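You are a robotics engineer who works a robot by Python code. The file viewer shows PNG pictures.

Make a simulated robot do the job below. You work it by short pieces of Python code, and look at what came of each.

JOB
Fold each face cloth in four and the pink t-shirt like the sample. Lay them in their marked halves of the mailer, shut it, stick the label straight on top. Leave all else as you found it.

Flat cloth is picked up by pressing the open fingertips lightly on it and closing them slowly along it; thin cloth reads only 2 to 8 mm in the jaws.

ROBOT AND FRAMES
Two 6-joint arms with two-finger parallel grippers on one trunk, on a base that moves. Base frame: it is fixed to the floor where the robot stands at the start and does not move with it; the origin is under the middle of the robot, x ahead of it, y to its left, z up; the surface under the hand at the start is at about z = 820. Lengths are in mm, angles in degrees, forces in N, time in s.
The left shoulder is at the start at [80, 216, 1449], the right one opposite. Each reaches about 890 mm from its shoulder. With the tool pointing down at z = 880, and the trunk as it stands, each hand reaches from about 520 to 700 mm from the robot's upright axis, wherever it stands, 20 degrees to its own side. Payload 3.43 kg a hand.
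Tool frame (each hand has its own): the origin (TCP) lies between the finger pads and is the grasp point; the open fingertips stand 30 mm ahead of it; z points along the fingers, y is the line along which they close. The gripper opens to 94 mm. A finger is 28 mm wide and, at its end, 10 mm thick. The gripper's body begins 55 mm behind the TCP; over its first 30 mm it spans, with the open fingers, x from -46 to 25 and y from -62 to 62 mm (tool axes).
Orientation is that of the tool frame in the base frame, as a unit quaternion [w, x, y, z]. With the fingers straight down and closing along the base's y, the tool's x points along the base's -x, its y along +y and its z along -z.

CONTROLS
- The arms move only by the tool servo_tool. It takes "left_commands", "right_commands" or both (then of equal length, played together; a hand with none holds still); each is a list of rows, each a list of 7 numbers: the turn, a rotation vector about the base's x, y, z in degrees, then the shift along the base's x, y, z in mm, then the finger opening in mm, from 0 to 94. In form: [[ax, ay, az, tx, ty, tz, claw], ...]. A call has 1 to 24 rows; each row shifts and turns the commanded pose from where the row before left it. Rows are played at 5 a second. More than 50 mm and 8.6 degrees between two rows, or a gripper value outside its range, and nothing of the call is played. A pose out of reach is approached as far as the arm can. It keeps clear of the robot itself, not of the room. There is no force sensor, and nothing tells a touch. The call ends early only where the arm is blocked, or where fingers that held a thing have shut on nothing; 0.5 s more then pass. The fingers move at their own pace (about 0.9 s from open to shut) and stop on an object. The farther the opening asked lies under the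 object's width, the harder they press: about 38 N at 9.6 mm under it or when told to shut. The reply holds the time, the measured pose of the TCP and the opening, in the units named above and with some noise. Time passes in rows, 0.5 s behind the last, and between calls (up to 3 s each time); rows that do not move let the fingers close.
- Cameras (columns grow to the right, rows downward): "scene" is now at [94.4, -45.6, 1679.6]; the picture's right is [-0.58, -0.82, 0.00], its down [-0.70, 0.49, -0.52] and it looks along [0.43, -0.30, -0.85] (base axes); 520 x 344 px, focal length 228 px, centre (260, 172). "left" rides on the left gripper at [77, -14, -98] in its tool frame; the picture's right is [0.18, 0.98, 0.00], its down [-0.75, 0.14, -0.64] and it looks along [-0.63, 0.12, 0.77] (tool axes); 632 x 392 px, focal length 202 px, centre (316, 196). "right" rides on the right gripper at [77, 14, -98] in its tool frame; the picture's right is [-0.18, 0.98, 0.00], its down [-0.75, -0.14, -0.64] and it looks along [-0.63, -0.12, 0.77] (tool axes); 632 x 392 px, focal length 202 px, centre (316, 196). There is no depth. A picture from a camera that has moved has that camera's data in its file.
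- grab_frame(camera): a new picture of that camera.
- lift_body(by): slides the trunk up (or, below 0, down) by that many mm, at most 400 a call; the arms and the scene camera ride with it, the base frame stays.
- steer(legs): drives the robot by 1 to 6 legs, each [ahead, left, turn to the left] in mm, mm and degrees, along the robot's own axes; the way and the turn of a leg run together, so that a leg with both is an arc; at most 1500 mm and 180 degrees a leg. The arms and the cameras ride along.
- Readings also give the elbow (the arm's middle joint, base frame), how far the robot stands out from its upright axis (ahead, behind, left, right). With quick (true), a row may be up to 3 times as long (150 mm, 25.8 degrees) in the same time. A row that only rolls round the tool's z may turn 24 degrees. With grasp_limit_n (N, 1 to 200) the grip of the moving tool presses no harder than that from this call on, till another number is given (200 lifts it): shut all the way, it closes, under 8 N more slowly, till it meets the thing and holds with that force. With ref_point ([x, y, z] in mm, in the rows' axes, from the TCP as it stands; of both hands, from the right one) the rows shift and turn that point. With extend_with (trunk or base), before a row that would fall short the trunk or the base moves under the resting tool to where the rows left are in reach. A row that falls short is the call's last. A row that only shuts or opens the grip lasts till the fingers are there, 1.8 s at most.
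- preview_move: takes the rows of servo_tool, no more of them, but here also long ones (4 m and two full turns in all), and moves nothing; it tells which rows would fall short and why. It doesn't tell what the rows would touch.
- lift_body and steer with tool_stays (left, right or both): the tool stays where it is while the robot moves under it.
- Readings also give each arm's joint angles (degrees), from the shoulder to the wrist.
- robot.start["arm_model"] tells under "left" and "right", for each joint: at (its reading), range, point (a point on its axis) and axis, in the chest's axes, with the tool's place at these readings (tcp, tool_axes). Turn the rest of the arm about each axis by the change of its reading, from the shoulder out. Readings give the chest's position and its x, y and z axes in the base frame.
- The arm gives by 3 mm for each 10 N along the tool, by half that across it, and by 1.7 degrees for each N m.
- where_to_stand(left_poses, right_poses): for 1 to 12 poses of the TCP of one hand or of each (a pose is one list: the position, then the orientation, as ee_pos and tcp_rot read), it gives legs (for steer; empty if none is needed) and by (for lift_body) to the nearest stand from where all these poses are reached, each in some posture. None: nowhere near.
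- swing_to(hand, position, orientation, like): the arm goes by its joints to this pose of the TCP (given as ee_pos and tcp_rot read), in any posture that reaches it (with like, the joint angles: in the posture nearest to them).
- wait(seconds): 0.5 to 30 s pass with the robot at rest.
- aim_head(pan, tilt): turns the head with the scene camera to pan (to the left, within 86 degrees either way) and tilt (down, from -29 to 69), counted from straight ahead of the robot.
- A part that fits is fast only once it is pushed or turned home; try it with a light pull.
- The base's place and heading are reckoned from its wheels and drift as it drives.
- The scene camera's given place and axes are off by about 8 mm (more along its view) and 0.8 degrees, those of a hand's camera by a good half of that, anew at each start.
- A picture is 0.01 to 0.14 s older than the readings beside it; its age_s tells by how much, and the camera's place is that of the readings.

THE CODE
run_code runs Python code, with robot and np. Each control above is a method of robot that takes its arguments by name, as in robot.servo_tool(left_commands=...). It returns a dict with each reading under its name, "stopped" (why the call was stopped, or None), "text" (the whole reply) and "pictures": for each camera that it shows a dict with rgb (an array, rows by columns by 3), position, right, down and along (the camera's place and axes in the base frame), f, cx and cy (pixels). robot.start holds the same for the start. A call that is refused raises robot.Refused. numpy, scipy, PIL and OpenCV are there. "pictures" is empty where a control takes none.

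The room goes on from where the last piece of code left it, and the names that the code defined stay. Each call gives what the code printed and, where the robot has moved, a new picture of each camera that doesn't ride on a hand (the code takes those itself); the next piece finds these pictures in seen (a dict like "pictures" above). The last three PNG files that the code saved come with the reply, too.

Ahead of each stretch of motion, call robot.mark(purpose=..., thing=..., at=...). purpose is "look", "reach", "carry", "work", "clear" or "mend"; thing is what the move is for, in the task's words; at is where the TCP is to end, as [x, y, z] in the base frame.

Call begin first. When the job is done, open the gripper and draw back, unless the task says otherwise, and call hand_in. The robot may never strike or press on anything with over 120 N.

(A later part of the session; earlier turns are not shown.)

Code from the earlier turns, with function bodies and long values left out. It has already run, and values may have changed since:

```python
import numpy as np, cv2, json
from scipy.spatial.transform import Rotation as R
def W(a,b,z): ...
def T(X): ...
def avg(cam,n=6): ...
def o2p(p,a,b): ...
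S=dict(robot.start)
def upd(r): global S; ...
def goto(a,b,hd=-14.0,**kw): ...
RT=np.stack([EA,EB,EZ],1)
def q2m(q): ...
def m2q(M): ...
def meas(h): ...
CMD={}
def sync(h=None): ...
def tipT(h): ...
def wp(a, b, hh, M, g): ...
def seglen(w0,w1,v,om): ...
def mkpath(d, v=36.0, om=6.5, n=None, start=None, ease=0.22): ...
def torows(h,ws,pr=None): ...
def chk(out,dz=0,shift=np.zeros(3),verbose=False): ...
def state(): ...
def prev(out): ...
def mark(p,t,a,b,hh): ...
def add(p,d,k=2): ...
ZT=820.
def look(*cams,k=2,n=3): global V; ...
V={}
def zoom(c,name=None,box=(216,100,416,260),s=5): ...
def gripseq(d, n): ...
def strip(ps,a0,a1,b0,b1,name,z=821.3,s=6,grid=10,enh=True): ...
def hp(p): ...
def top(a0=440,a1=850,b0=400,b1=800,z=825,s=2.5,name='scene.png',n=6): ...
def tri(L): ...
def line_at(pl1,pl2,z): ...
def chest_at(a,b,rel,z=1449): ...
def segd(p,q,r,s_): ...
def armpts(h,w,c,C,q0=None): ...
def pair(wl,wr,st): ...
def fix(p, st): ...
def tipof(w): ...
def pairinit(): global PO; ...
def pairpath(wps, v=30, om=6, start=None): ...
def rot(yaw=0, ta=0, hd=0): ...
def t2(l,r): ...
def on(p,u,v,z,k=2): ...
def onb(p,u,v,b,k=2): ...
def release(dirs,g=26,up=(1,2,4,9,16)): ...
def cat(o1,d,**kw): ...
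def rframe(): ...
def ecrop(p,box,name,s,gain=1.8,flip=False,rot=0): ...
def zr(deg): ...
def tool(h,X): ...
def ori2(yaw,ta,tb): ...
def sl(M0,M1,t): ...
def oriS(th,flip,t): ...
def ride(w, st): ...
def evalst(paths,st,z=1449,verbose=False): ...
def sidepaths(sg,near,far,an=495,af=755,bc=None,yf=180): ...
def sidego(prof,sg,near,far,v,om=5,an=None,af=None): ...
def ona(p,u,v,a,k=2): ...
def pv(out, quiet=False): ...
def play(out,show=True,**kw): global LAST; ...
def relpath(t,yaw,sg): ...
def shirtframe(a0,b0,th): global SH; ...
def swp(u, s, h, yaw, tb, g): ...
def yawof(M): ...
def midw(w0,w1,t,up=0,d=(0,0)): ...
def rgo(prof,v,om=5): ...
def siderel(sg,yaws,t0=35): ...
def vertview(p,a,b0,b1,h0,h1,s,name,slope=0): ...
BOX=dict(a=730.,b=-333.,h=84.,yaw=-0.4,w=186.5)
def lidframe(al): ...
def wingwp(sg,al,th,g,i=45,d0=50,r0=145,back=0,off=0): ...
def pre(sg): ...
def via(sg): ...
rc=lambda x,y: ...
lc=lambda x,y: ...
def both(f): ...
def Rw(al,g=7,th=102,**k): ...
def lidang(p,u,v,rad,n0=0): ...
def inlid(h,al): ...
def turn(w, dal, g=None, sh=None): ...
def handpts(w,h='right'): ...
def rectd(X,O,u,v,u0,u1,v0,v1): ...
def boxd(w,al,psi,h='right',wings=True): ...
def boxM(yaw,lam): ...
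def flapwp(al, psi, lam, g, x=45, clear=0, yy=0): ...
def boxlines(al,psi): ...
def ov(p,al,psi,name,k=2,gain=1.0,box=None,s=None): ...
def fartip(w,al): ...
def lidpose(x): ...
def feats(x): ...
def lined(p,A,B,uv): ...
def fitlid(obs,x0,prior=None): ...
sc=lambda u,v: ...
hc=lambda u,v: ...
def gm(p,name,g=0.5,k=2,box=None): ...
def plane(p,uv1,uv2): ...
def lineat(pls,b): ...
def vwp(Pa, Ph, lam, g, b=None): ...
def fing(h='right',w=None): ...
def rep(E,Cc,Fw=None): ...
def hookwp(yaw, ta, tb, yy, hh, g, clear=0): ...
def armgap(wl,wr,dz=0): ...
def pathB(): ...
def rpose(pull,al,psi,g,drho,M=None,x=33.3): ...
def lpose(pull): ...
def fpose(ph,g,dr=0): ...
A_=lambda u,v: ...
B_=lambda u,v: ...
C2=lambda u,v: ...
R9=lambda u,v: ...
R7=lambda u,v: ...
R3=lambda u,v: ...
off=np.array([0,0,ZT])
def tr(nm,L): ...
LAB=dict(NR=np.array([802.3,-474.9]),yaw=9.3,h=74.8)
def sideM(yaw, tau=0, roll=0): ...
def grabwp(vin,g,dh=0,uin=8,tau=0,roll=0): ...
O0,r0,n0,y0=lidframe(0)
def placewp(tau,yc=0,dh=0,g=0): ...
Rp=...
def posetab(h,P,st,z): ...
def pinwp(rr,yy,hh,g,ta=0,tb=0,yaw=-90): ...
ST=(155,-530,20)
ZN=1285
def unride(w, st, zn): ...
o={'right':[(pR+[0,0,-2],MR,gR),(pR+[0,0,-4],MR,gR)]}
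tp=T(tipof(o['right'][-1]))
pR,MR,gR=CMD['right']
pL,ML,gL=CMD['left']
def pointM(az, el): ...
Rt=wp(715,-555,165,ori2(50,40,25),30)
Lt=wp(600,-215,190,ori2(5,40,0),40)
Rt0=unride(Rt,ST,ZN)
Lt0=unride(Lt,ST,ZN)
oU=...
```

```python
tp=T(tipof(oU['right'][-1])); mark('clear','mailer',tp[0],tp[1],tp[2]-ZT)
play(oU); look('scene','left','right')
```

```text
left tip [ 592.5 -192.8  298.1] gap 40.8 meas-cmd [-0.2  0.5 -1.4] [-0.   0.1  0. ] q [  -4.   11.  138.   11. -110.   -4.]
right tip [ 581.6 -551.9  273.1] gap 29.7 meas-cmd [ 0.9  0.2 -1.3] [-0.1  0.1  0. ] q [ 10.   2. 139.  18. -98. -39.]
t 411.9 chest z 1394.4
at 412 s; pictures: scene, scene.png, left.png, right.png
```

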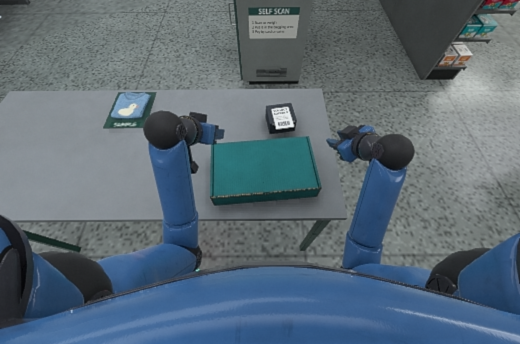

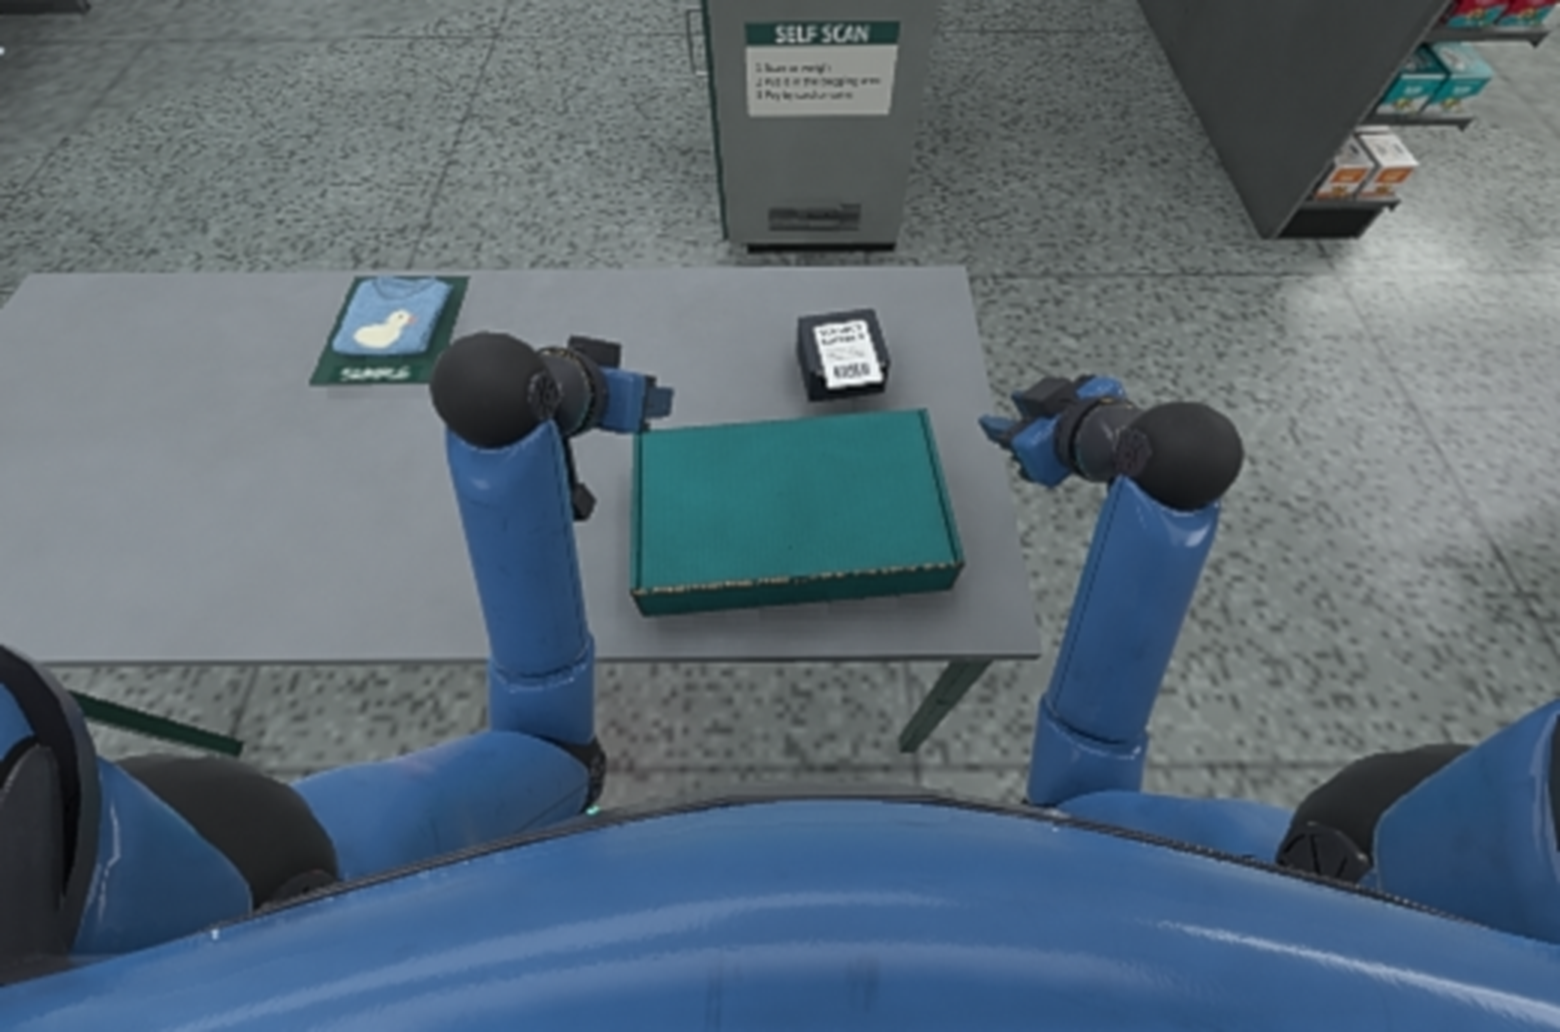

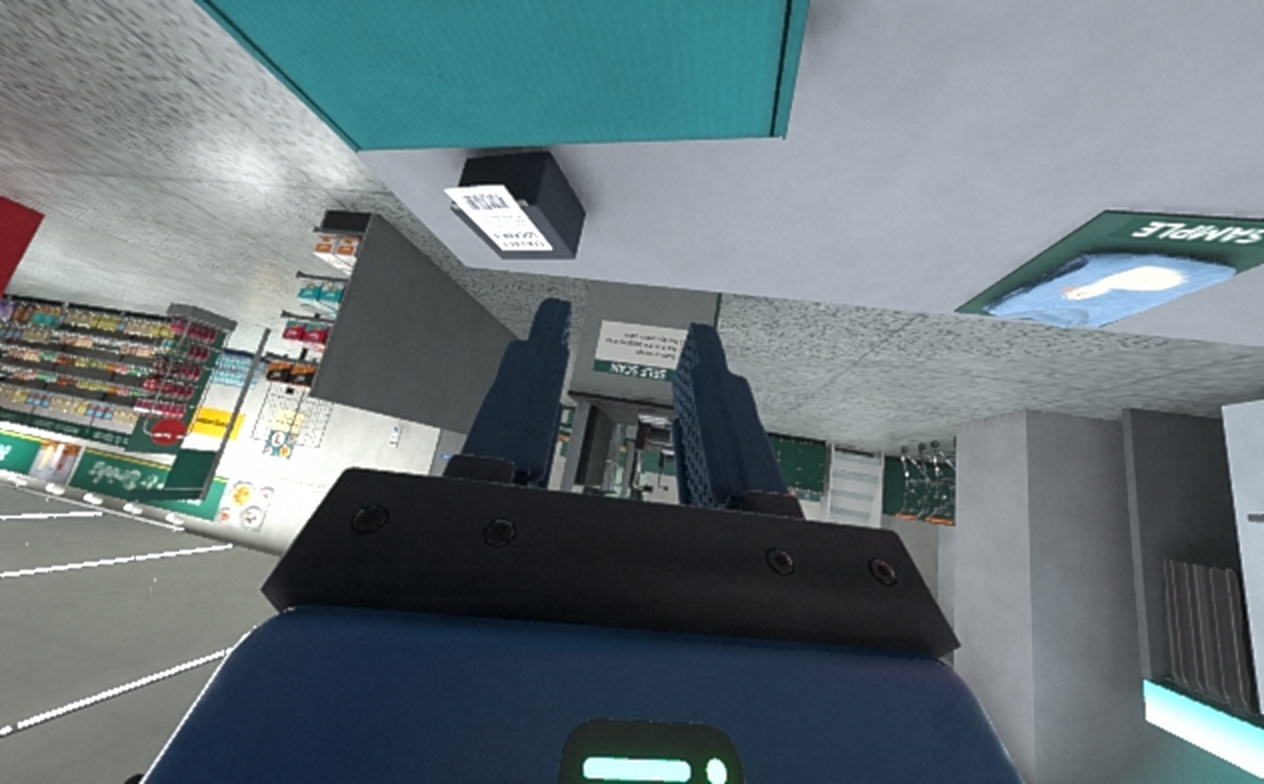

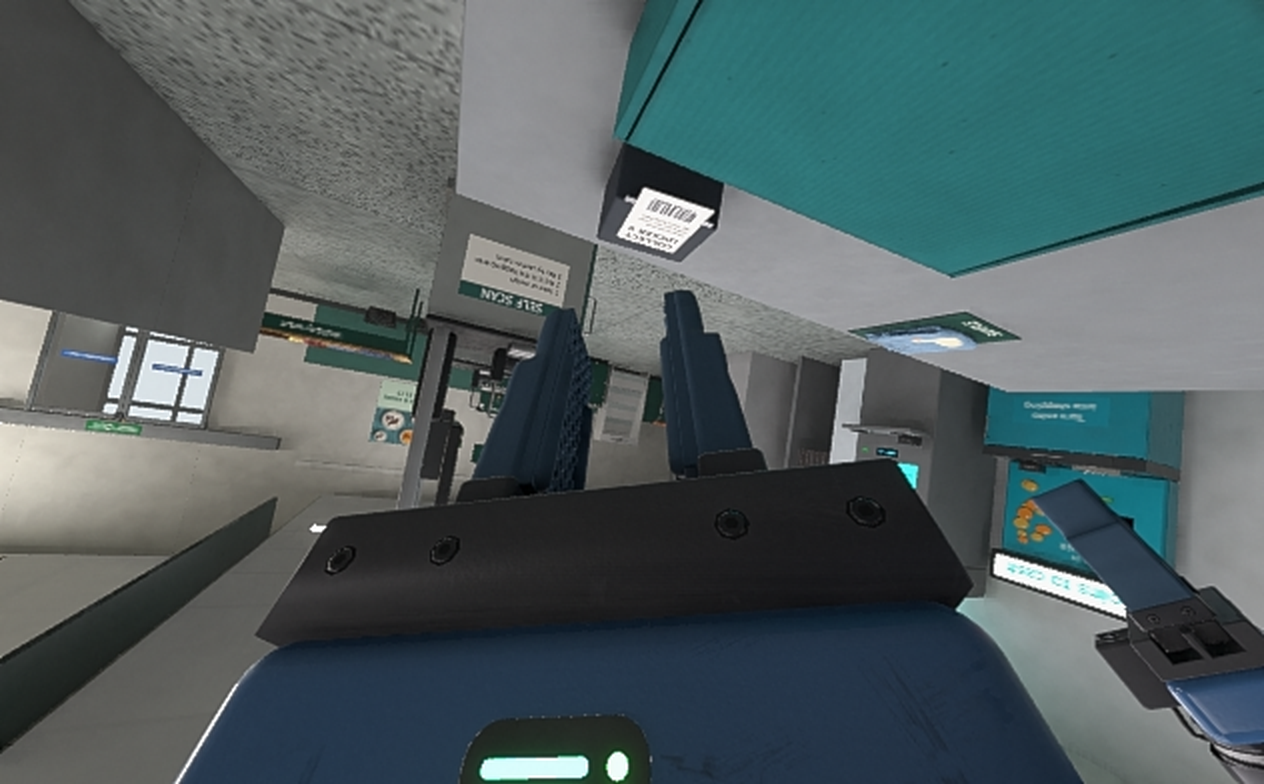

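```python
ps,pl,pr=V['scene'],V['left'],V['right']; SHUT=ps
print('leg',on(ps,902,752,0,3),on(ps,915,752,0,3))
print('corners scene',[on(ps,u,v,ZT+85,3)[:2] for u,v in [(633,432),(927,409),(963,566),(631,594)]])
print('back corners',tri([(pl,787/2,138/2),(pr,951/2,277/2)]),tri([(pl,357/2,152/2),(pr,615/2,136/2)]))
print({k:np.round(T(S[k])-off) for k in S if 'elbow' in k and len(S[k])==3})
robot.mark(purpose='reach',thing='label',at=[float(x) for x in Rt[0].round()])
r=goto(ST[0],ST[1],hd=-14+ST[2]); print(r['stopped'])
if not r['stopped']:
    r=upd(robot.lift_body(by=ZN-S['chest position'][2])); print(r['stopped'])
sync(); state(); look('scene','left','right')
```

```text
leg [ 455.5 -596.5    0. ] [ 455.  -626.4    0. ]
corners scene [array([ 708.5, -130.4]), array([ 738.2, -527.1]), array([ 502.8, -541.4]), array([ 474.5, -149.1])]
back corners (array([ 713.2, -128.9,  903.3]), [[-0.1, 0.2], [0.1, -0.1]]) (array([ 741.3, -527.1,  904.4]), [[-0.0, -0.3], [-0.1, 0.3]])
{'left_elbow': array([ 256., -124.,  226.]), 'right_elbow': array([ 193., -556.,  214.])}
STOPPED: stopped in leg 1: the robot was blocked (the scanner: something stands in the base's way); the commanded pose is now the measured one
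robot [ 156.1 -518.5    0. ] 5.2
stopped in leg 1: the robot was blocked (the scanner: something stands in the base's way); the commanded pose is now the measured one
left tip [ 600.8 -214.   298.6] gap 40.8 meas-cmd [0. 0. 0.] [0. 0. 0.] q [  -4.   11.  138.   11. -110.   -4.]
right tip [ 712.4 -555.   273.1] gap 29.7 meas-cmd [0. 0. 0.] [0. 0. 0.] q [ 10.   2. 139.  18. -98. -39.]
t 418.2 chest z 1394.4
at 418 s; pictures: scene, scene.png, left.png, right.png
```

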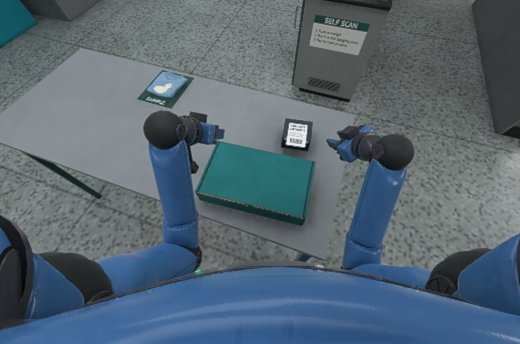

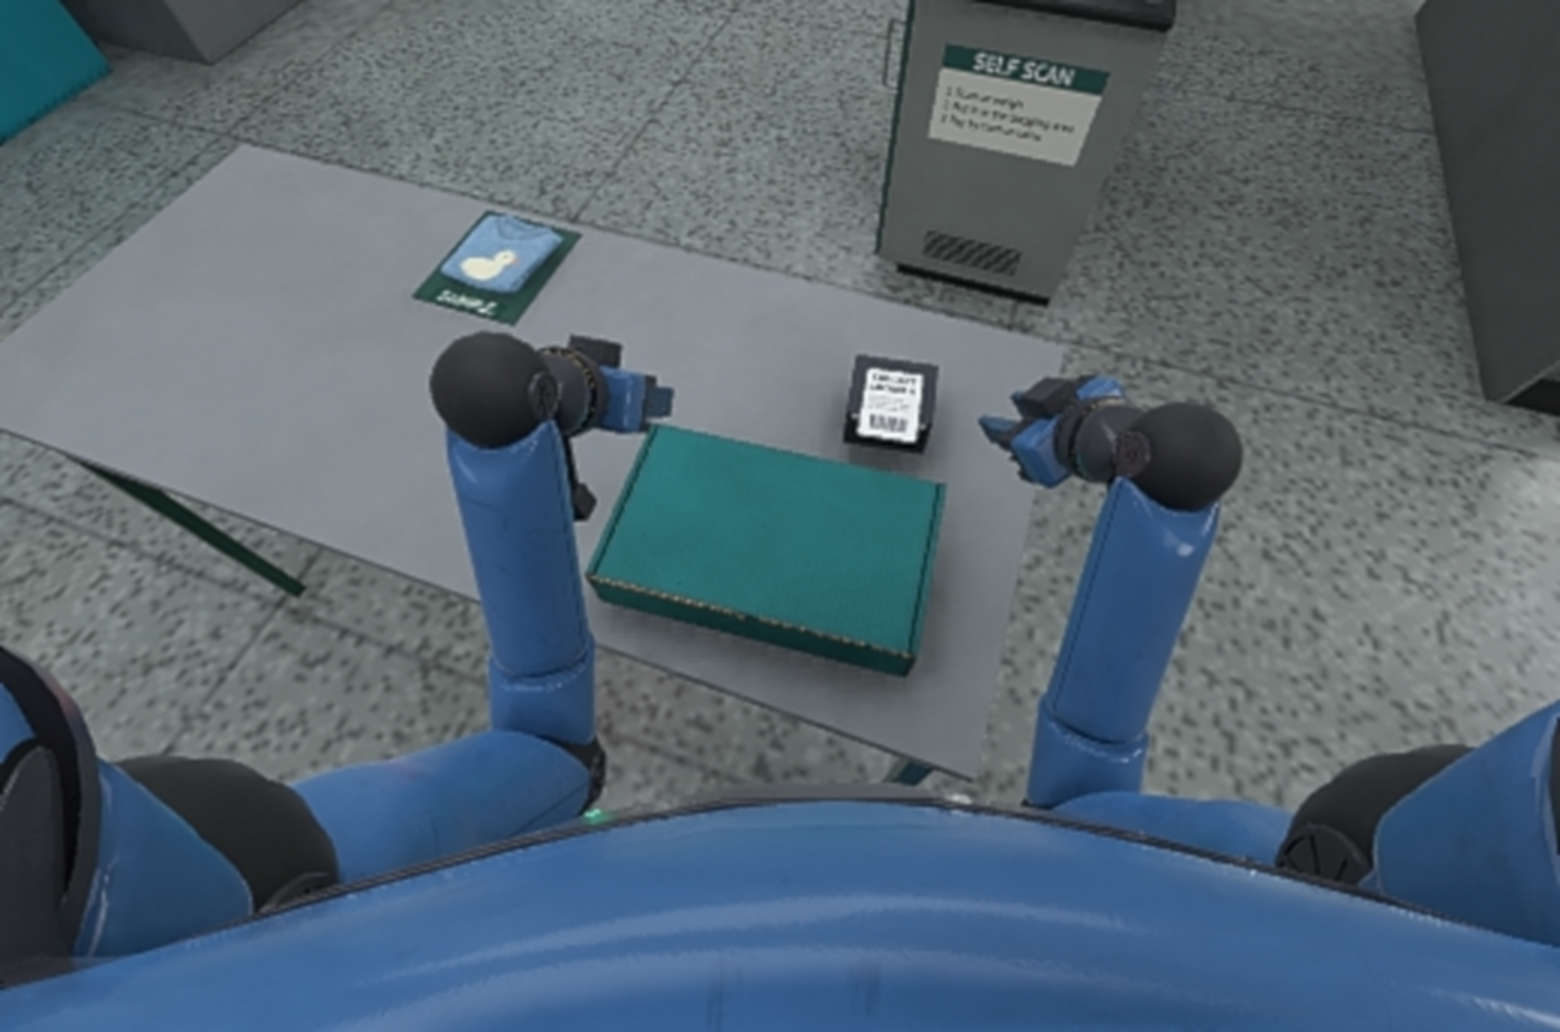

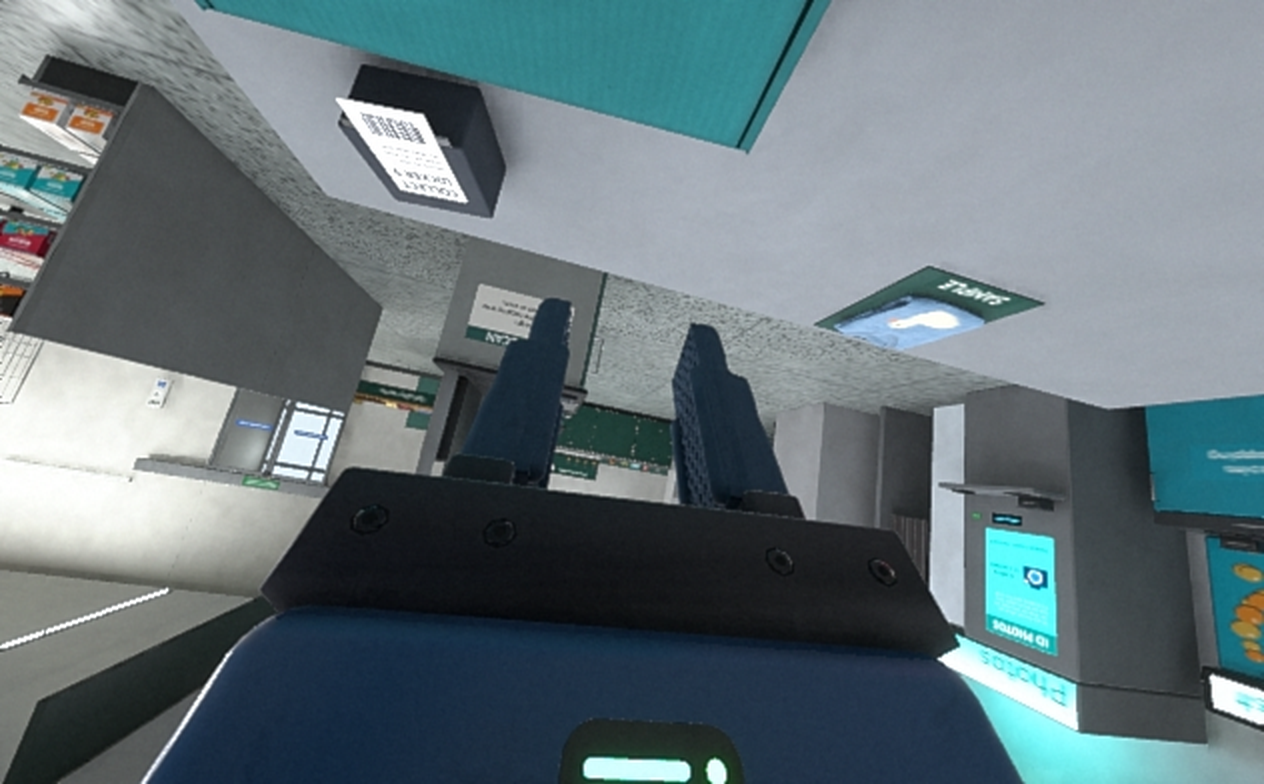

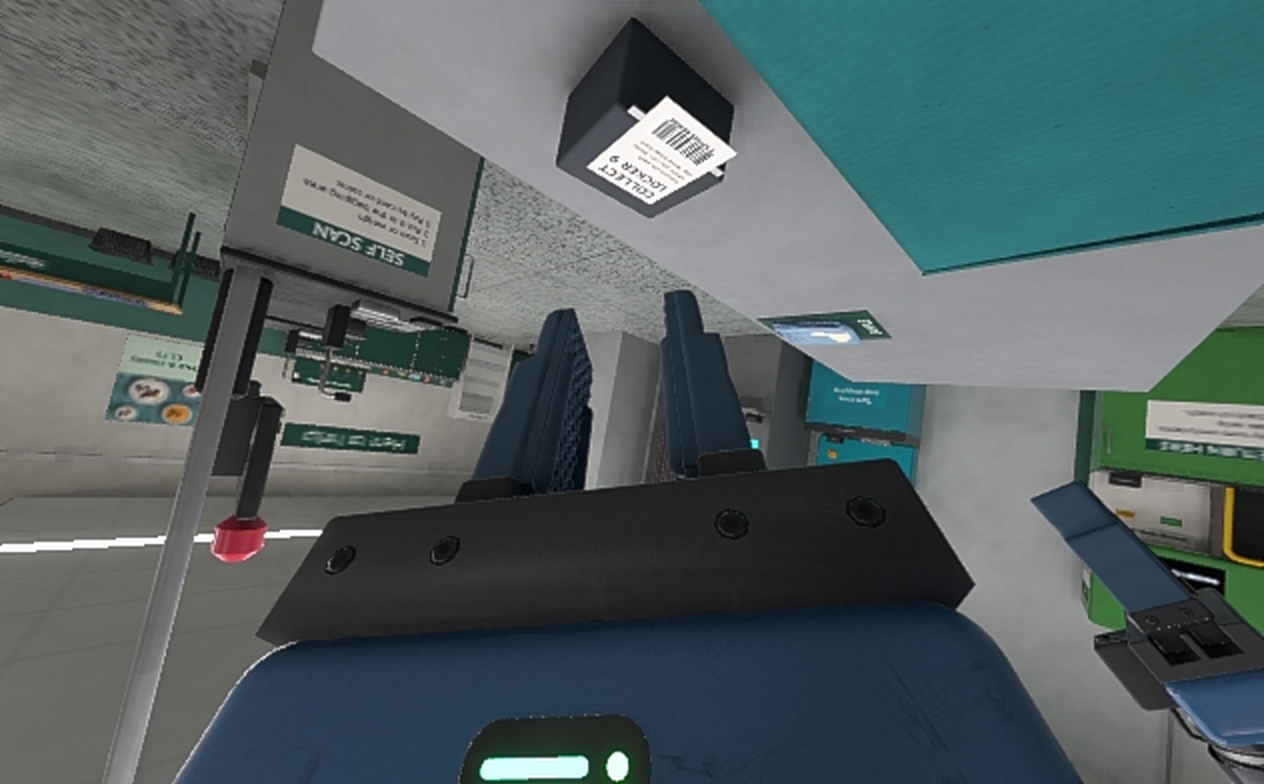

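```python
P1=dict(V)
print({k:np.round(T(S[k])-off) for k in S if 'elbow' in k and len(S[k])==3})
r=upd(robot.lift_body(by=ZN-S['chest position'][2])); print(r['stopped'])
sync(); state(); look('scene','left','right'); P2=dict(V)
```

```text
{'left_elbow': array([ 262., -264.,  227.]), 'right_elbow': array([ 349., -691.,  214.])}
None
left tip [ 601.  -214.1  189.9] gap 40.8 meas-cmd [0. 0. 0.] [0. 0. 0.] q [  -4.   11.  138.   11. -110.   -4.]
right tip [ 712.8 -554.9  164.5] gap 29.7 meas-cmd [0. 0. 0.] [0. 0. 0.] q [ 10.   2. 139.  18. -98. -39.]
t 420.1 chest z 1285.1
at 420 s; pictures: scene, scene.png, left.png, right.png
```

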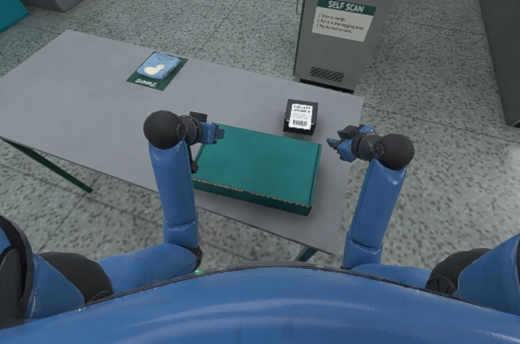

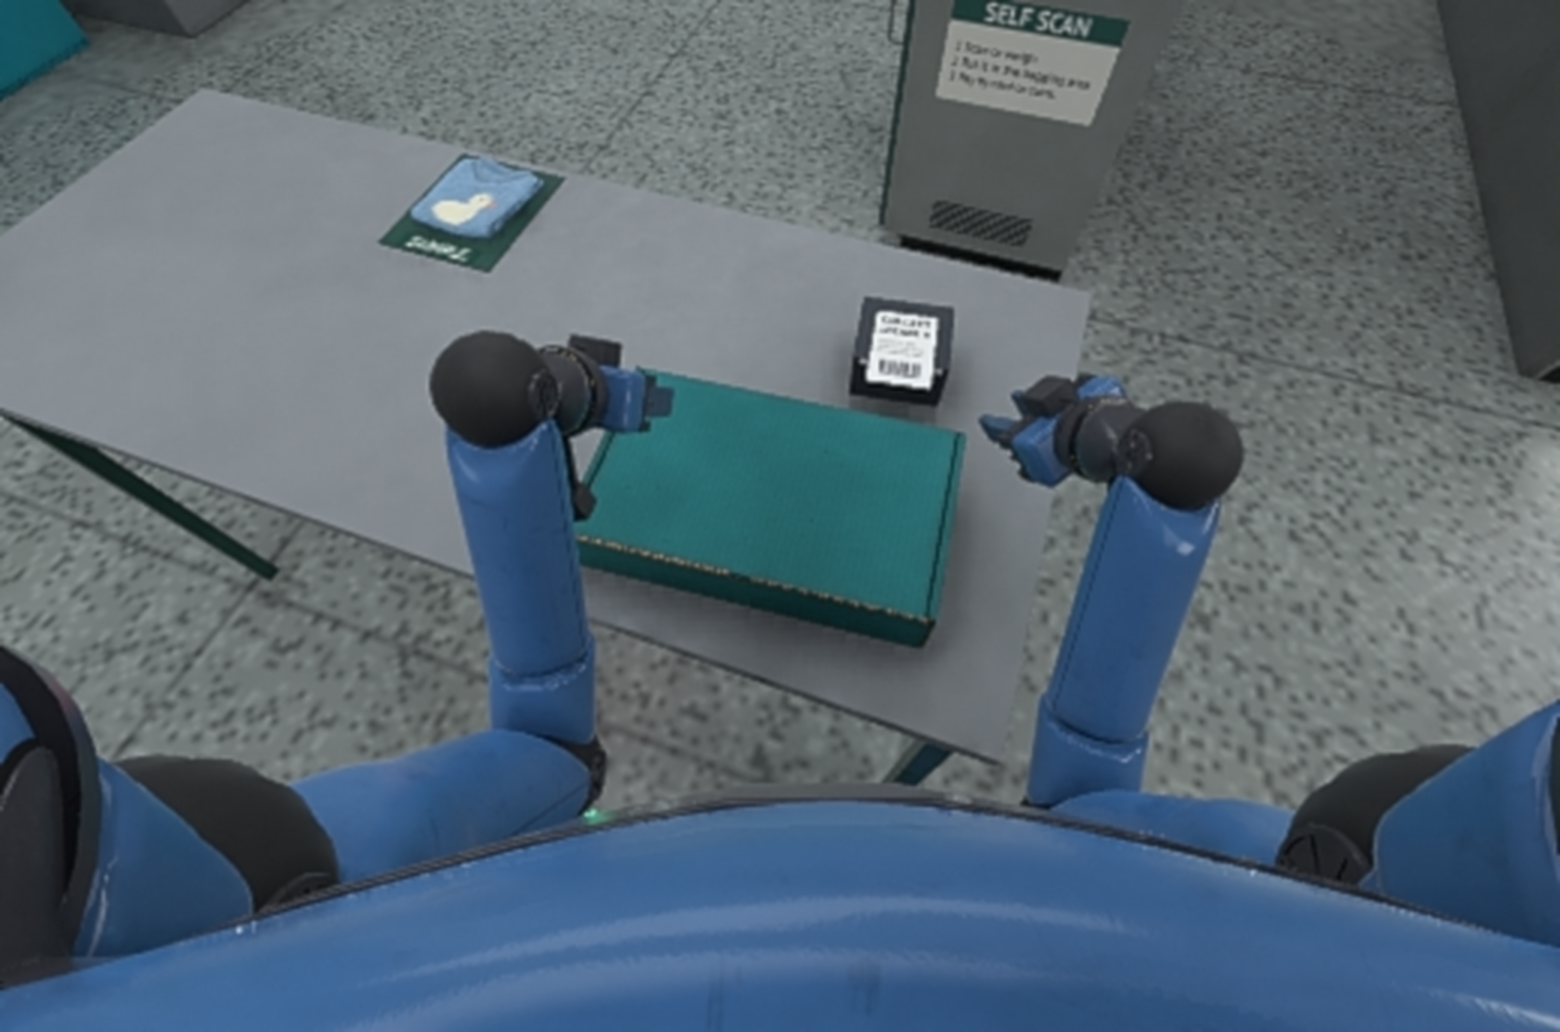

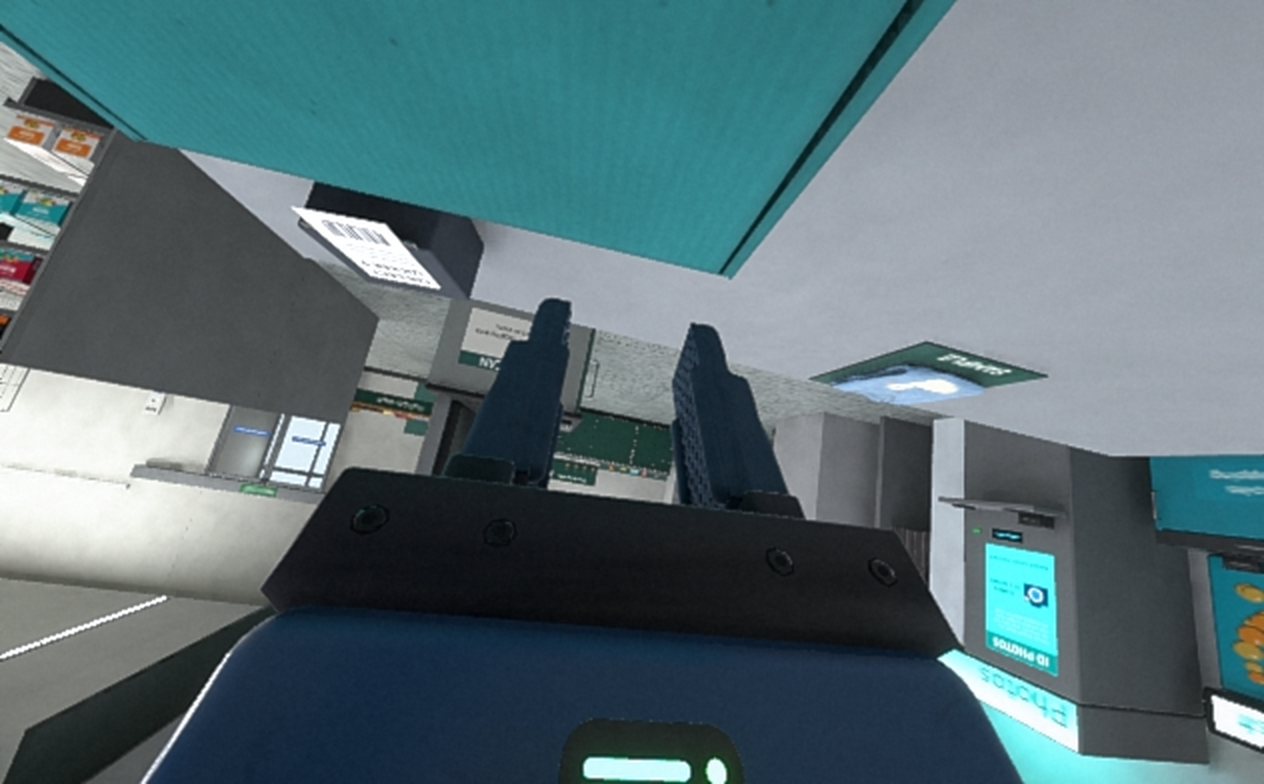

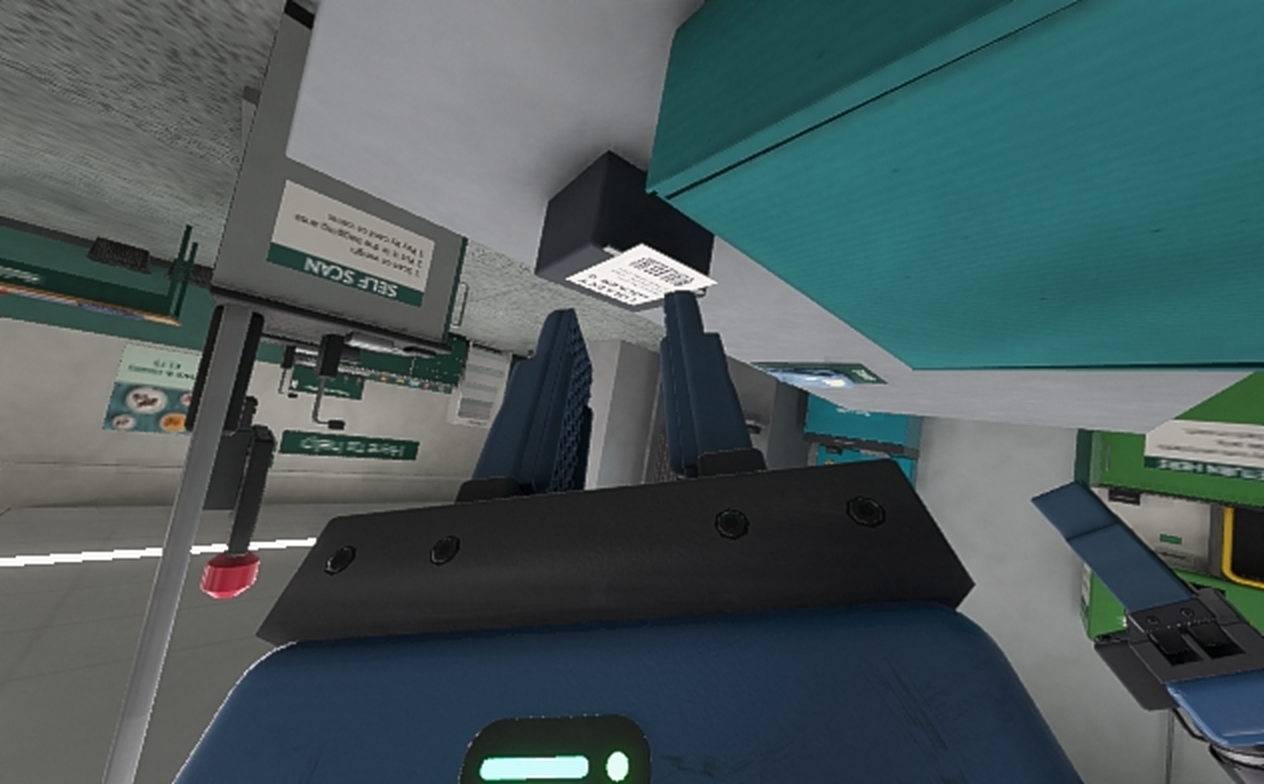

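```python
l1=lambda u,v:(P1['left'],u/2,v/2); l2=lambda u,v:(P2['left'],u/2,v/2); r1=lambda u,v:(P1['right'],u/2,v/2); r2=lambda u,v:(P2['right'],u/2,v/2)
NR=tr('NR',[l1(335,98),l2(290,207),r1(667,96),r2(643,243)])
NL=tr('NL',[l1(423,112),l2(386,223),r1(738,153),r2(718,283)])
FL=tr('FL',[l1(468,203),l2(442,289),r1(651,205),r2(636,306)])
FR=tr('FR',[l1(403,193),l2(372,279),r1(587,168),r2(565,279)])
BL=tr('BL',[l1(748,153),l2(733,279),r1(924,274),r2(914,369)]); BR=tr('BR',[l1(203,10),l2(136,140),r2(646,192)])
print('yaw label',np.degrees(np.arctan2((FL-NL)[1],(FL-NL)[0])),np.degrees(np.arctan2((FR-NR)[1],(FR-NR)[0])),np.degrees(np.arctan2((NR-NL)[0],-(NR-NL)[1])),'box',np.degrees(np.arctan2((BR-BL)[0],-(BR-BL)[1])),np.linalg.norm(BR-BL))
print('scene',[on(P1['scene'],u,v,ZT+85,3)[:2] for u,v in [(654,423),(945,485),(914,660),(587,576)]])
print('bar',on(P1['right'],632,105,ZT+74),on(P1['right'],628,111,ZT+74),'block',on(P1['right'],633,17,ZT),on(P2['right'],610,151,ZT))
gm(P1['right'],'a.png',0.8,10,(280,30,380,115)); gm(P2['right'],'b.png',0.8,10,(270,105,370,165))
```

```text
NR [ 802.4 -475.6   75.6] [[-0.2, -0.2], [0.3, 0.0], [0.2, -0.2], [-0.3, 0.3]]
NL [ 791.4 -399.7   74.6] [[0.2, 1.1], [-0.2, 0.7], [0.3, -0.5], [0.6, -1.0]]
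FL [ 903.2 -382.6   77.2] [[-0.0, -0.1], [0.0, 0.4], [0.5, -0.2], [-0.5, -0.2]]
FR [ 917.9 -458.5   77.3] [[-0.4, -0.5], [0.5, -0.6], [-0.5, 0.5], [0.1, 0.7]]
BL [ 714.1 -131.6   84.8] [[0.6, -0.2], [-0.5, -0.2], [-0.1, 0.2], [-0.1, 0.0]]
BR [ 744.3 -529.4   85.8] [[0.1, 0.4], [0.2, 0.6], [0.6, -1.2]]
yaw label 8.696092018937206 8.421575462284238 8.246320814468527 box 4.34142721861124 398.94596125289945
scene [array([ 711.3, -136.1]), array([ 739.7, -527.7]), array([ 504.1, -544.1]), array([ 478.9, -153.5])]
bar [ 830.8 -483.2  894. ] [ 837.5 -481.   894. ] block [ 841.7 -488.9  820. ] [ 842.2 -487.5  820. ]
at 420 s; pictures: a.png, b.png
```

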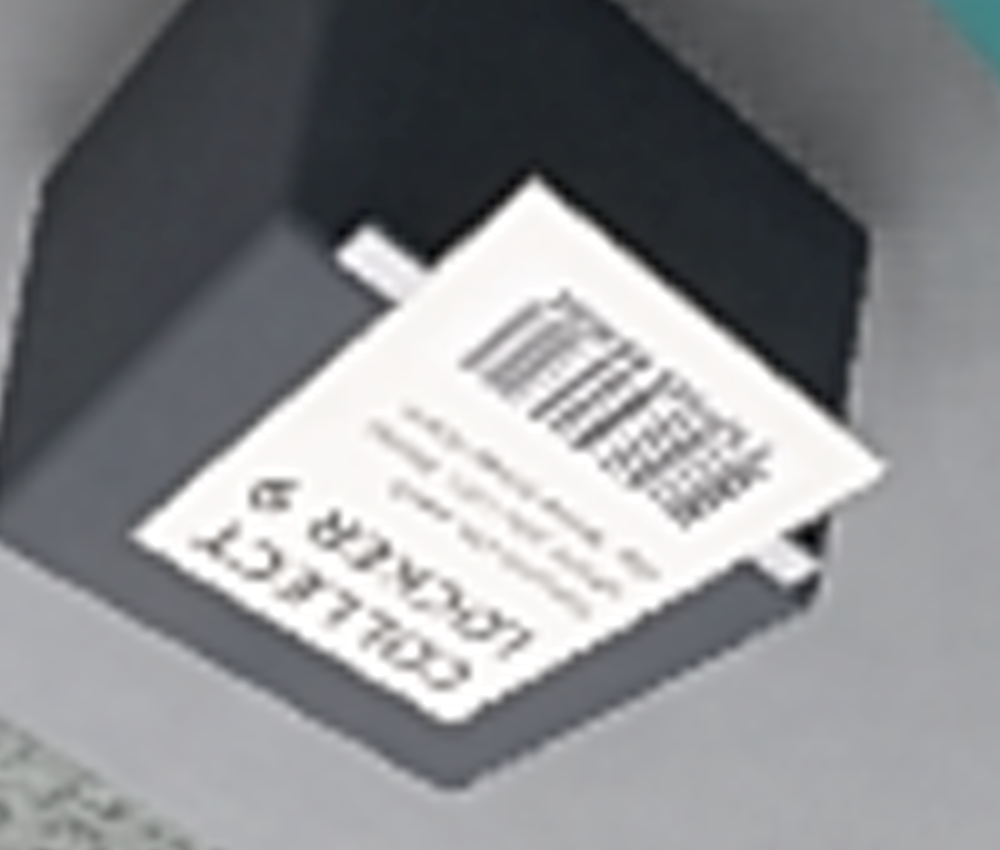

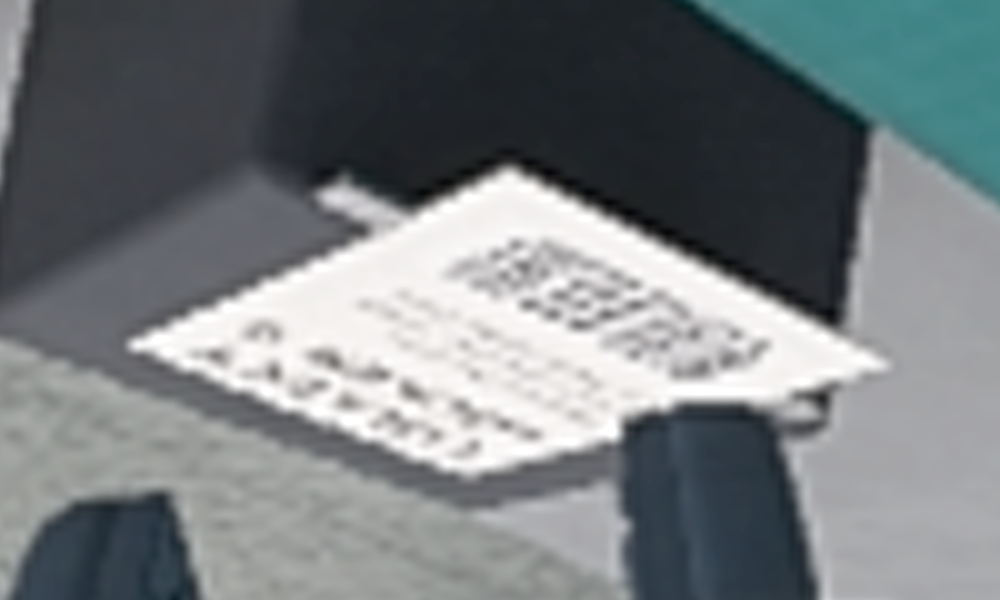

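```python
LAB.update(NR=np.array([802.8,-475.7]),yaw=8.6,h=75.2); BOX.update(a=728.,b=-330.5,yaw=4.3); O0,r0,n0,y0=lidframe(0)
def blockd(w,h='right'):
    X=handpts(w,h); Y=np.radians(LAB['yaw']); u=np.array([np.cos(Y),np.sin(Y),0]); v=np.array([-u[1],u[0],0]); D=X-np.r_[LAB['NR'],0]
    L=np.stack([D@u,D@v,D[:,2]],1); d=lambda lo,hi: np.linalg.norm(np.maximum(np.maximum(np.array(lo)-L,L-np.array(hi)),0),axis=1).min()
    return round(d((33,-21,0),(140,99,75)),1),round(d((26.5,-13,71),(34,91,75)),1)
def boxs(w,h='right'):
    X=handpts(w,h)-O0; L=np.stack([X@r0,X@y0,X[:,2]+84],1)
    return round(np.linalg.norm(np.maximum(np.maximum(np.array([-2,-199,0])-L,L-np.array([236,199,86])),0),axis=1).min(),1)
c0=CMD['right']; pre=grabwp(-50,26,22,uin=3,tau=9); pre2=grabwp(-14,24,0,uin=6)
mid=wp(785,-562,140,sl(c0[1],pre[1],0.6),28)
o=mkpath({'right':[mid,pre,pre2]},v=[34,30,16],om=7); chk(o,verbose=True); pv(o)
for w in o['right']: print((T(tipof(w))-off).round(),boxs(w),blockd(w),round(handpts(w)[:,2].min()))
g1=grabwp(22,24,0,uin=8); print(boxs(g1),blockd(g1)); chk({'right':[pre2,g1]})
```

```text
right rows 20 err 0.0 [] min [  11.    4.   34.   21. -110.  -38.] max [  27.   39.  137.   87. -100.   -5.] step [3. 3. 7. 5. 3. 4.]
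[[  11.    4.  137.   21. -100.  -38.    0.]
 [  14.    7.  134.   26. -103.  -35.    0.]
 [  16.   10.  130.   31. -105.  -31.    0.]
 [  18.   13.  125.   36. -107.  -27.    0.]
 [  20.   15.  121.   40. -108.  -24.    0.]
 [  22.   18.  116.   45. -109.  -21.    0.]
 [  23.   20.  111.   49. -110.  -18.    0.]
 [  24.   21.  105.   53. -110.  -15.    0.]
 [  25.   23.  100.   56. -110.  -13.    0.]
 [  26.   25.   94.   60. -110.  -11.    0.]
 [  26.   26.   89.   64. -109.   -9.    0.]
 [  27.   28.   82.   67. -108.   -8.    0.]
 [  27.   29.   76.   70. -107.   -7.    0.]
 [  26.   31.   69.   73. -106.   -6.    0.]
 [  26.   33.   62.   76. -105.   -6.    0.]
 [  25.   34.   55.   79. -104.   -5.    0.]
 [  24.   35.   49.   81. -103.   -8.    0.]
 [  23.   36.   44.   84. -102.  -11.    0.]
 [  22.   38.   38.   86. -101.  -15.    0.]
 [  22.   39.   34.   87. -100.  -18.    0.]]
PV: every row is in reach
[ 717. -556.  164.] 65.6 (np.float64(159.3), np.float64(158.0)) 149
[ 726. -558.  164.] 67.6 (np.float64(152.7), np.float64(152.0)) 151
[ 735. -559.  162.] 69.2 (np.float64(145.6), np.float64(145.5)) 152
[ 743. -560.  160.] 70.3 (np.float64(138.6), np.float64(139.0)) 149
[ 751. -561.  158.] 70.9 (np.float64(131.6), np.float64(132.6)) 144
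[ 759. -561.  155.] 70.7 (np.float64(124.8), np.float64(126.3)) 138
[ 766. -562.  151.] 69.7 (np.float64(118.2), np.float64(120.3)) 133
[ 773. -562.  148.] 68.6 (np.float64(111.8), np.float64(114.5)) 128
[ 779. -562.  144.] 68.1 (np.float64(105.8), np.float64(109.0)) 122
[ 785. -562.  140.] 68.0 (np.float64(100.2), np.float64(103.9)) 117
[ 791. -561.  136.] 66.7 (np.float64(93.5), np.float64(97.7)) 112
[ 797. -557.  129.] 63.8 (np.float64(84.3), np.float64(89.0)) 105
[ 802. -551.  122.] 60.7 (np.float64(73.4), np.float64(78.5)) 95
[ 808. -544.  115.] 58.1 (np.float64(61.7), np.float64(67.2)) 81
[ 811. -536.  107.] 56.3 (np.float64(49.9), np.float64(55.7)) 67
[ 813. -527.  100.] 55.1 (np.float64(39.3), np.float64(44.8)) 53
[ 813. -519.   92.] 55.0 (np.float64(29.2), np.float64(33.9)) 41
[ 813. -507.   85.] 55.5 (np.float64(18.6), np.float64(21.7)) 30
[ 812. -495.   79.] 55.3 (np.float64(13.0), np.float64(11.1)) 19
[ 811. -489.   75.] 54.8 (np.float64(13.0), np.float64(10.2)) 13
51.8 (np.float64(11.0), np.float64(9.0))
right rows 2 err 0.0 [] min [  18.   37.   34.   87. -100.  -18.] max [ 22.  39.  37.  88. -97. -16.] step [ 12.  36. 105.  69.   4.  22.]
at 420 s; pictures: scene
```

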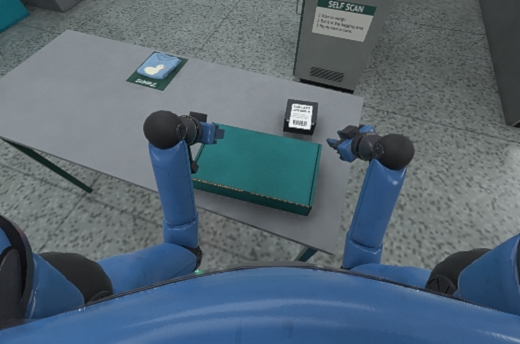

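```python
tp=T(tipof(g1)); mark('reach','label',tp[0],tp[1],tp[2]-ZT)
play(o); look('scene','right','left'); P3=dict(V)
gm(P3['right'],'a.png',0.7,7,(230,90,410,230))
```

```text
left tip [ 601.2 -214.2  189.2] gap 40.8 meas-cmd [ 0.2  0.  -0.7] [-0.1 -0.  -0.1] q [  -4.   11.  138.   11. -110.   -4.]
right tip [ 809.9 -489.1   74.6] gap 23.5 meas-cmd [-0.9 -0.5 -0.6] [-0.1 -0.1 -0. ] q [  22.   38.   35.   87. -100.  -17.]
t 424.4 chest z 1285.1
at 424 s; pictures: scene, right.png, left.png, a.png
```

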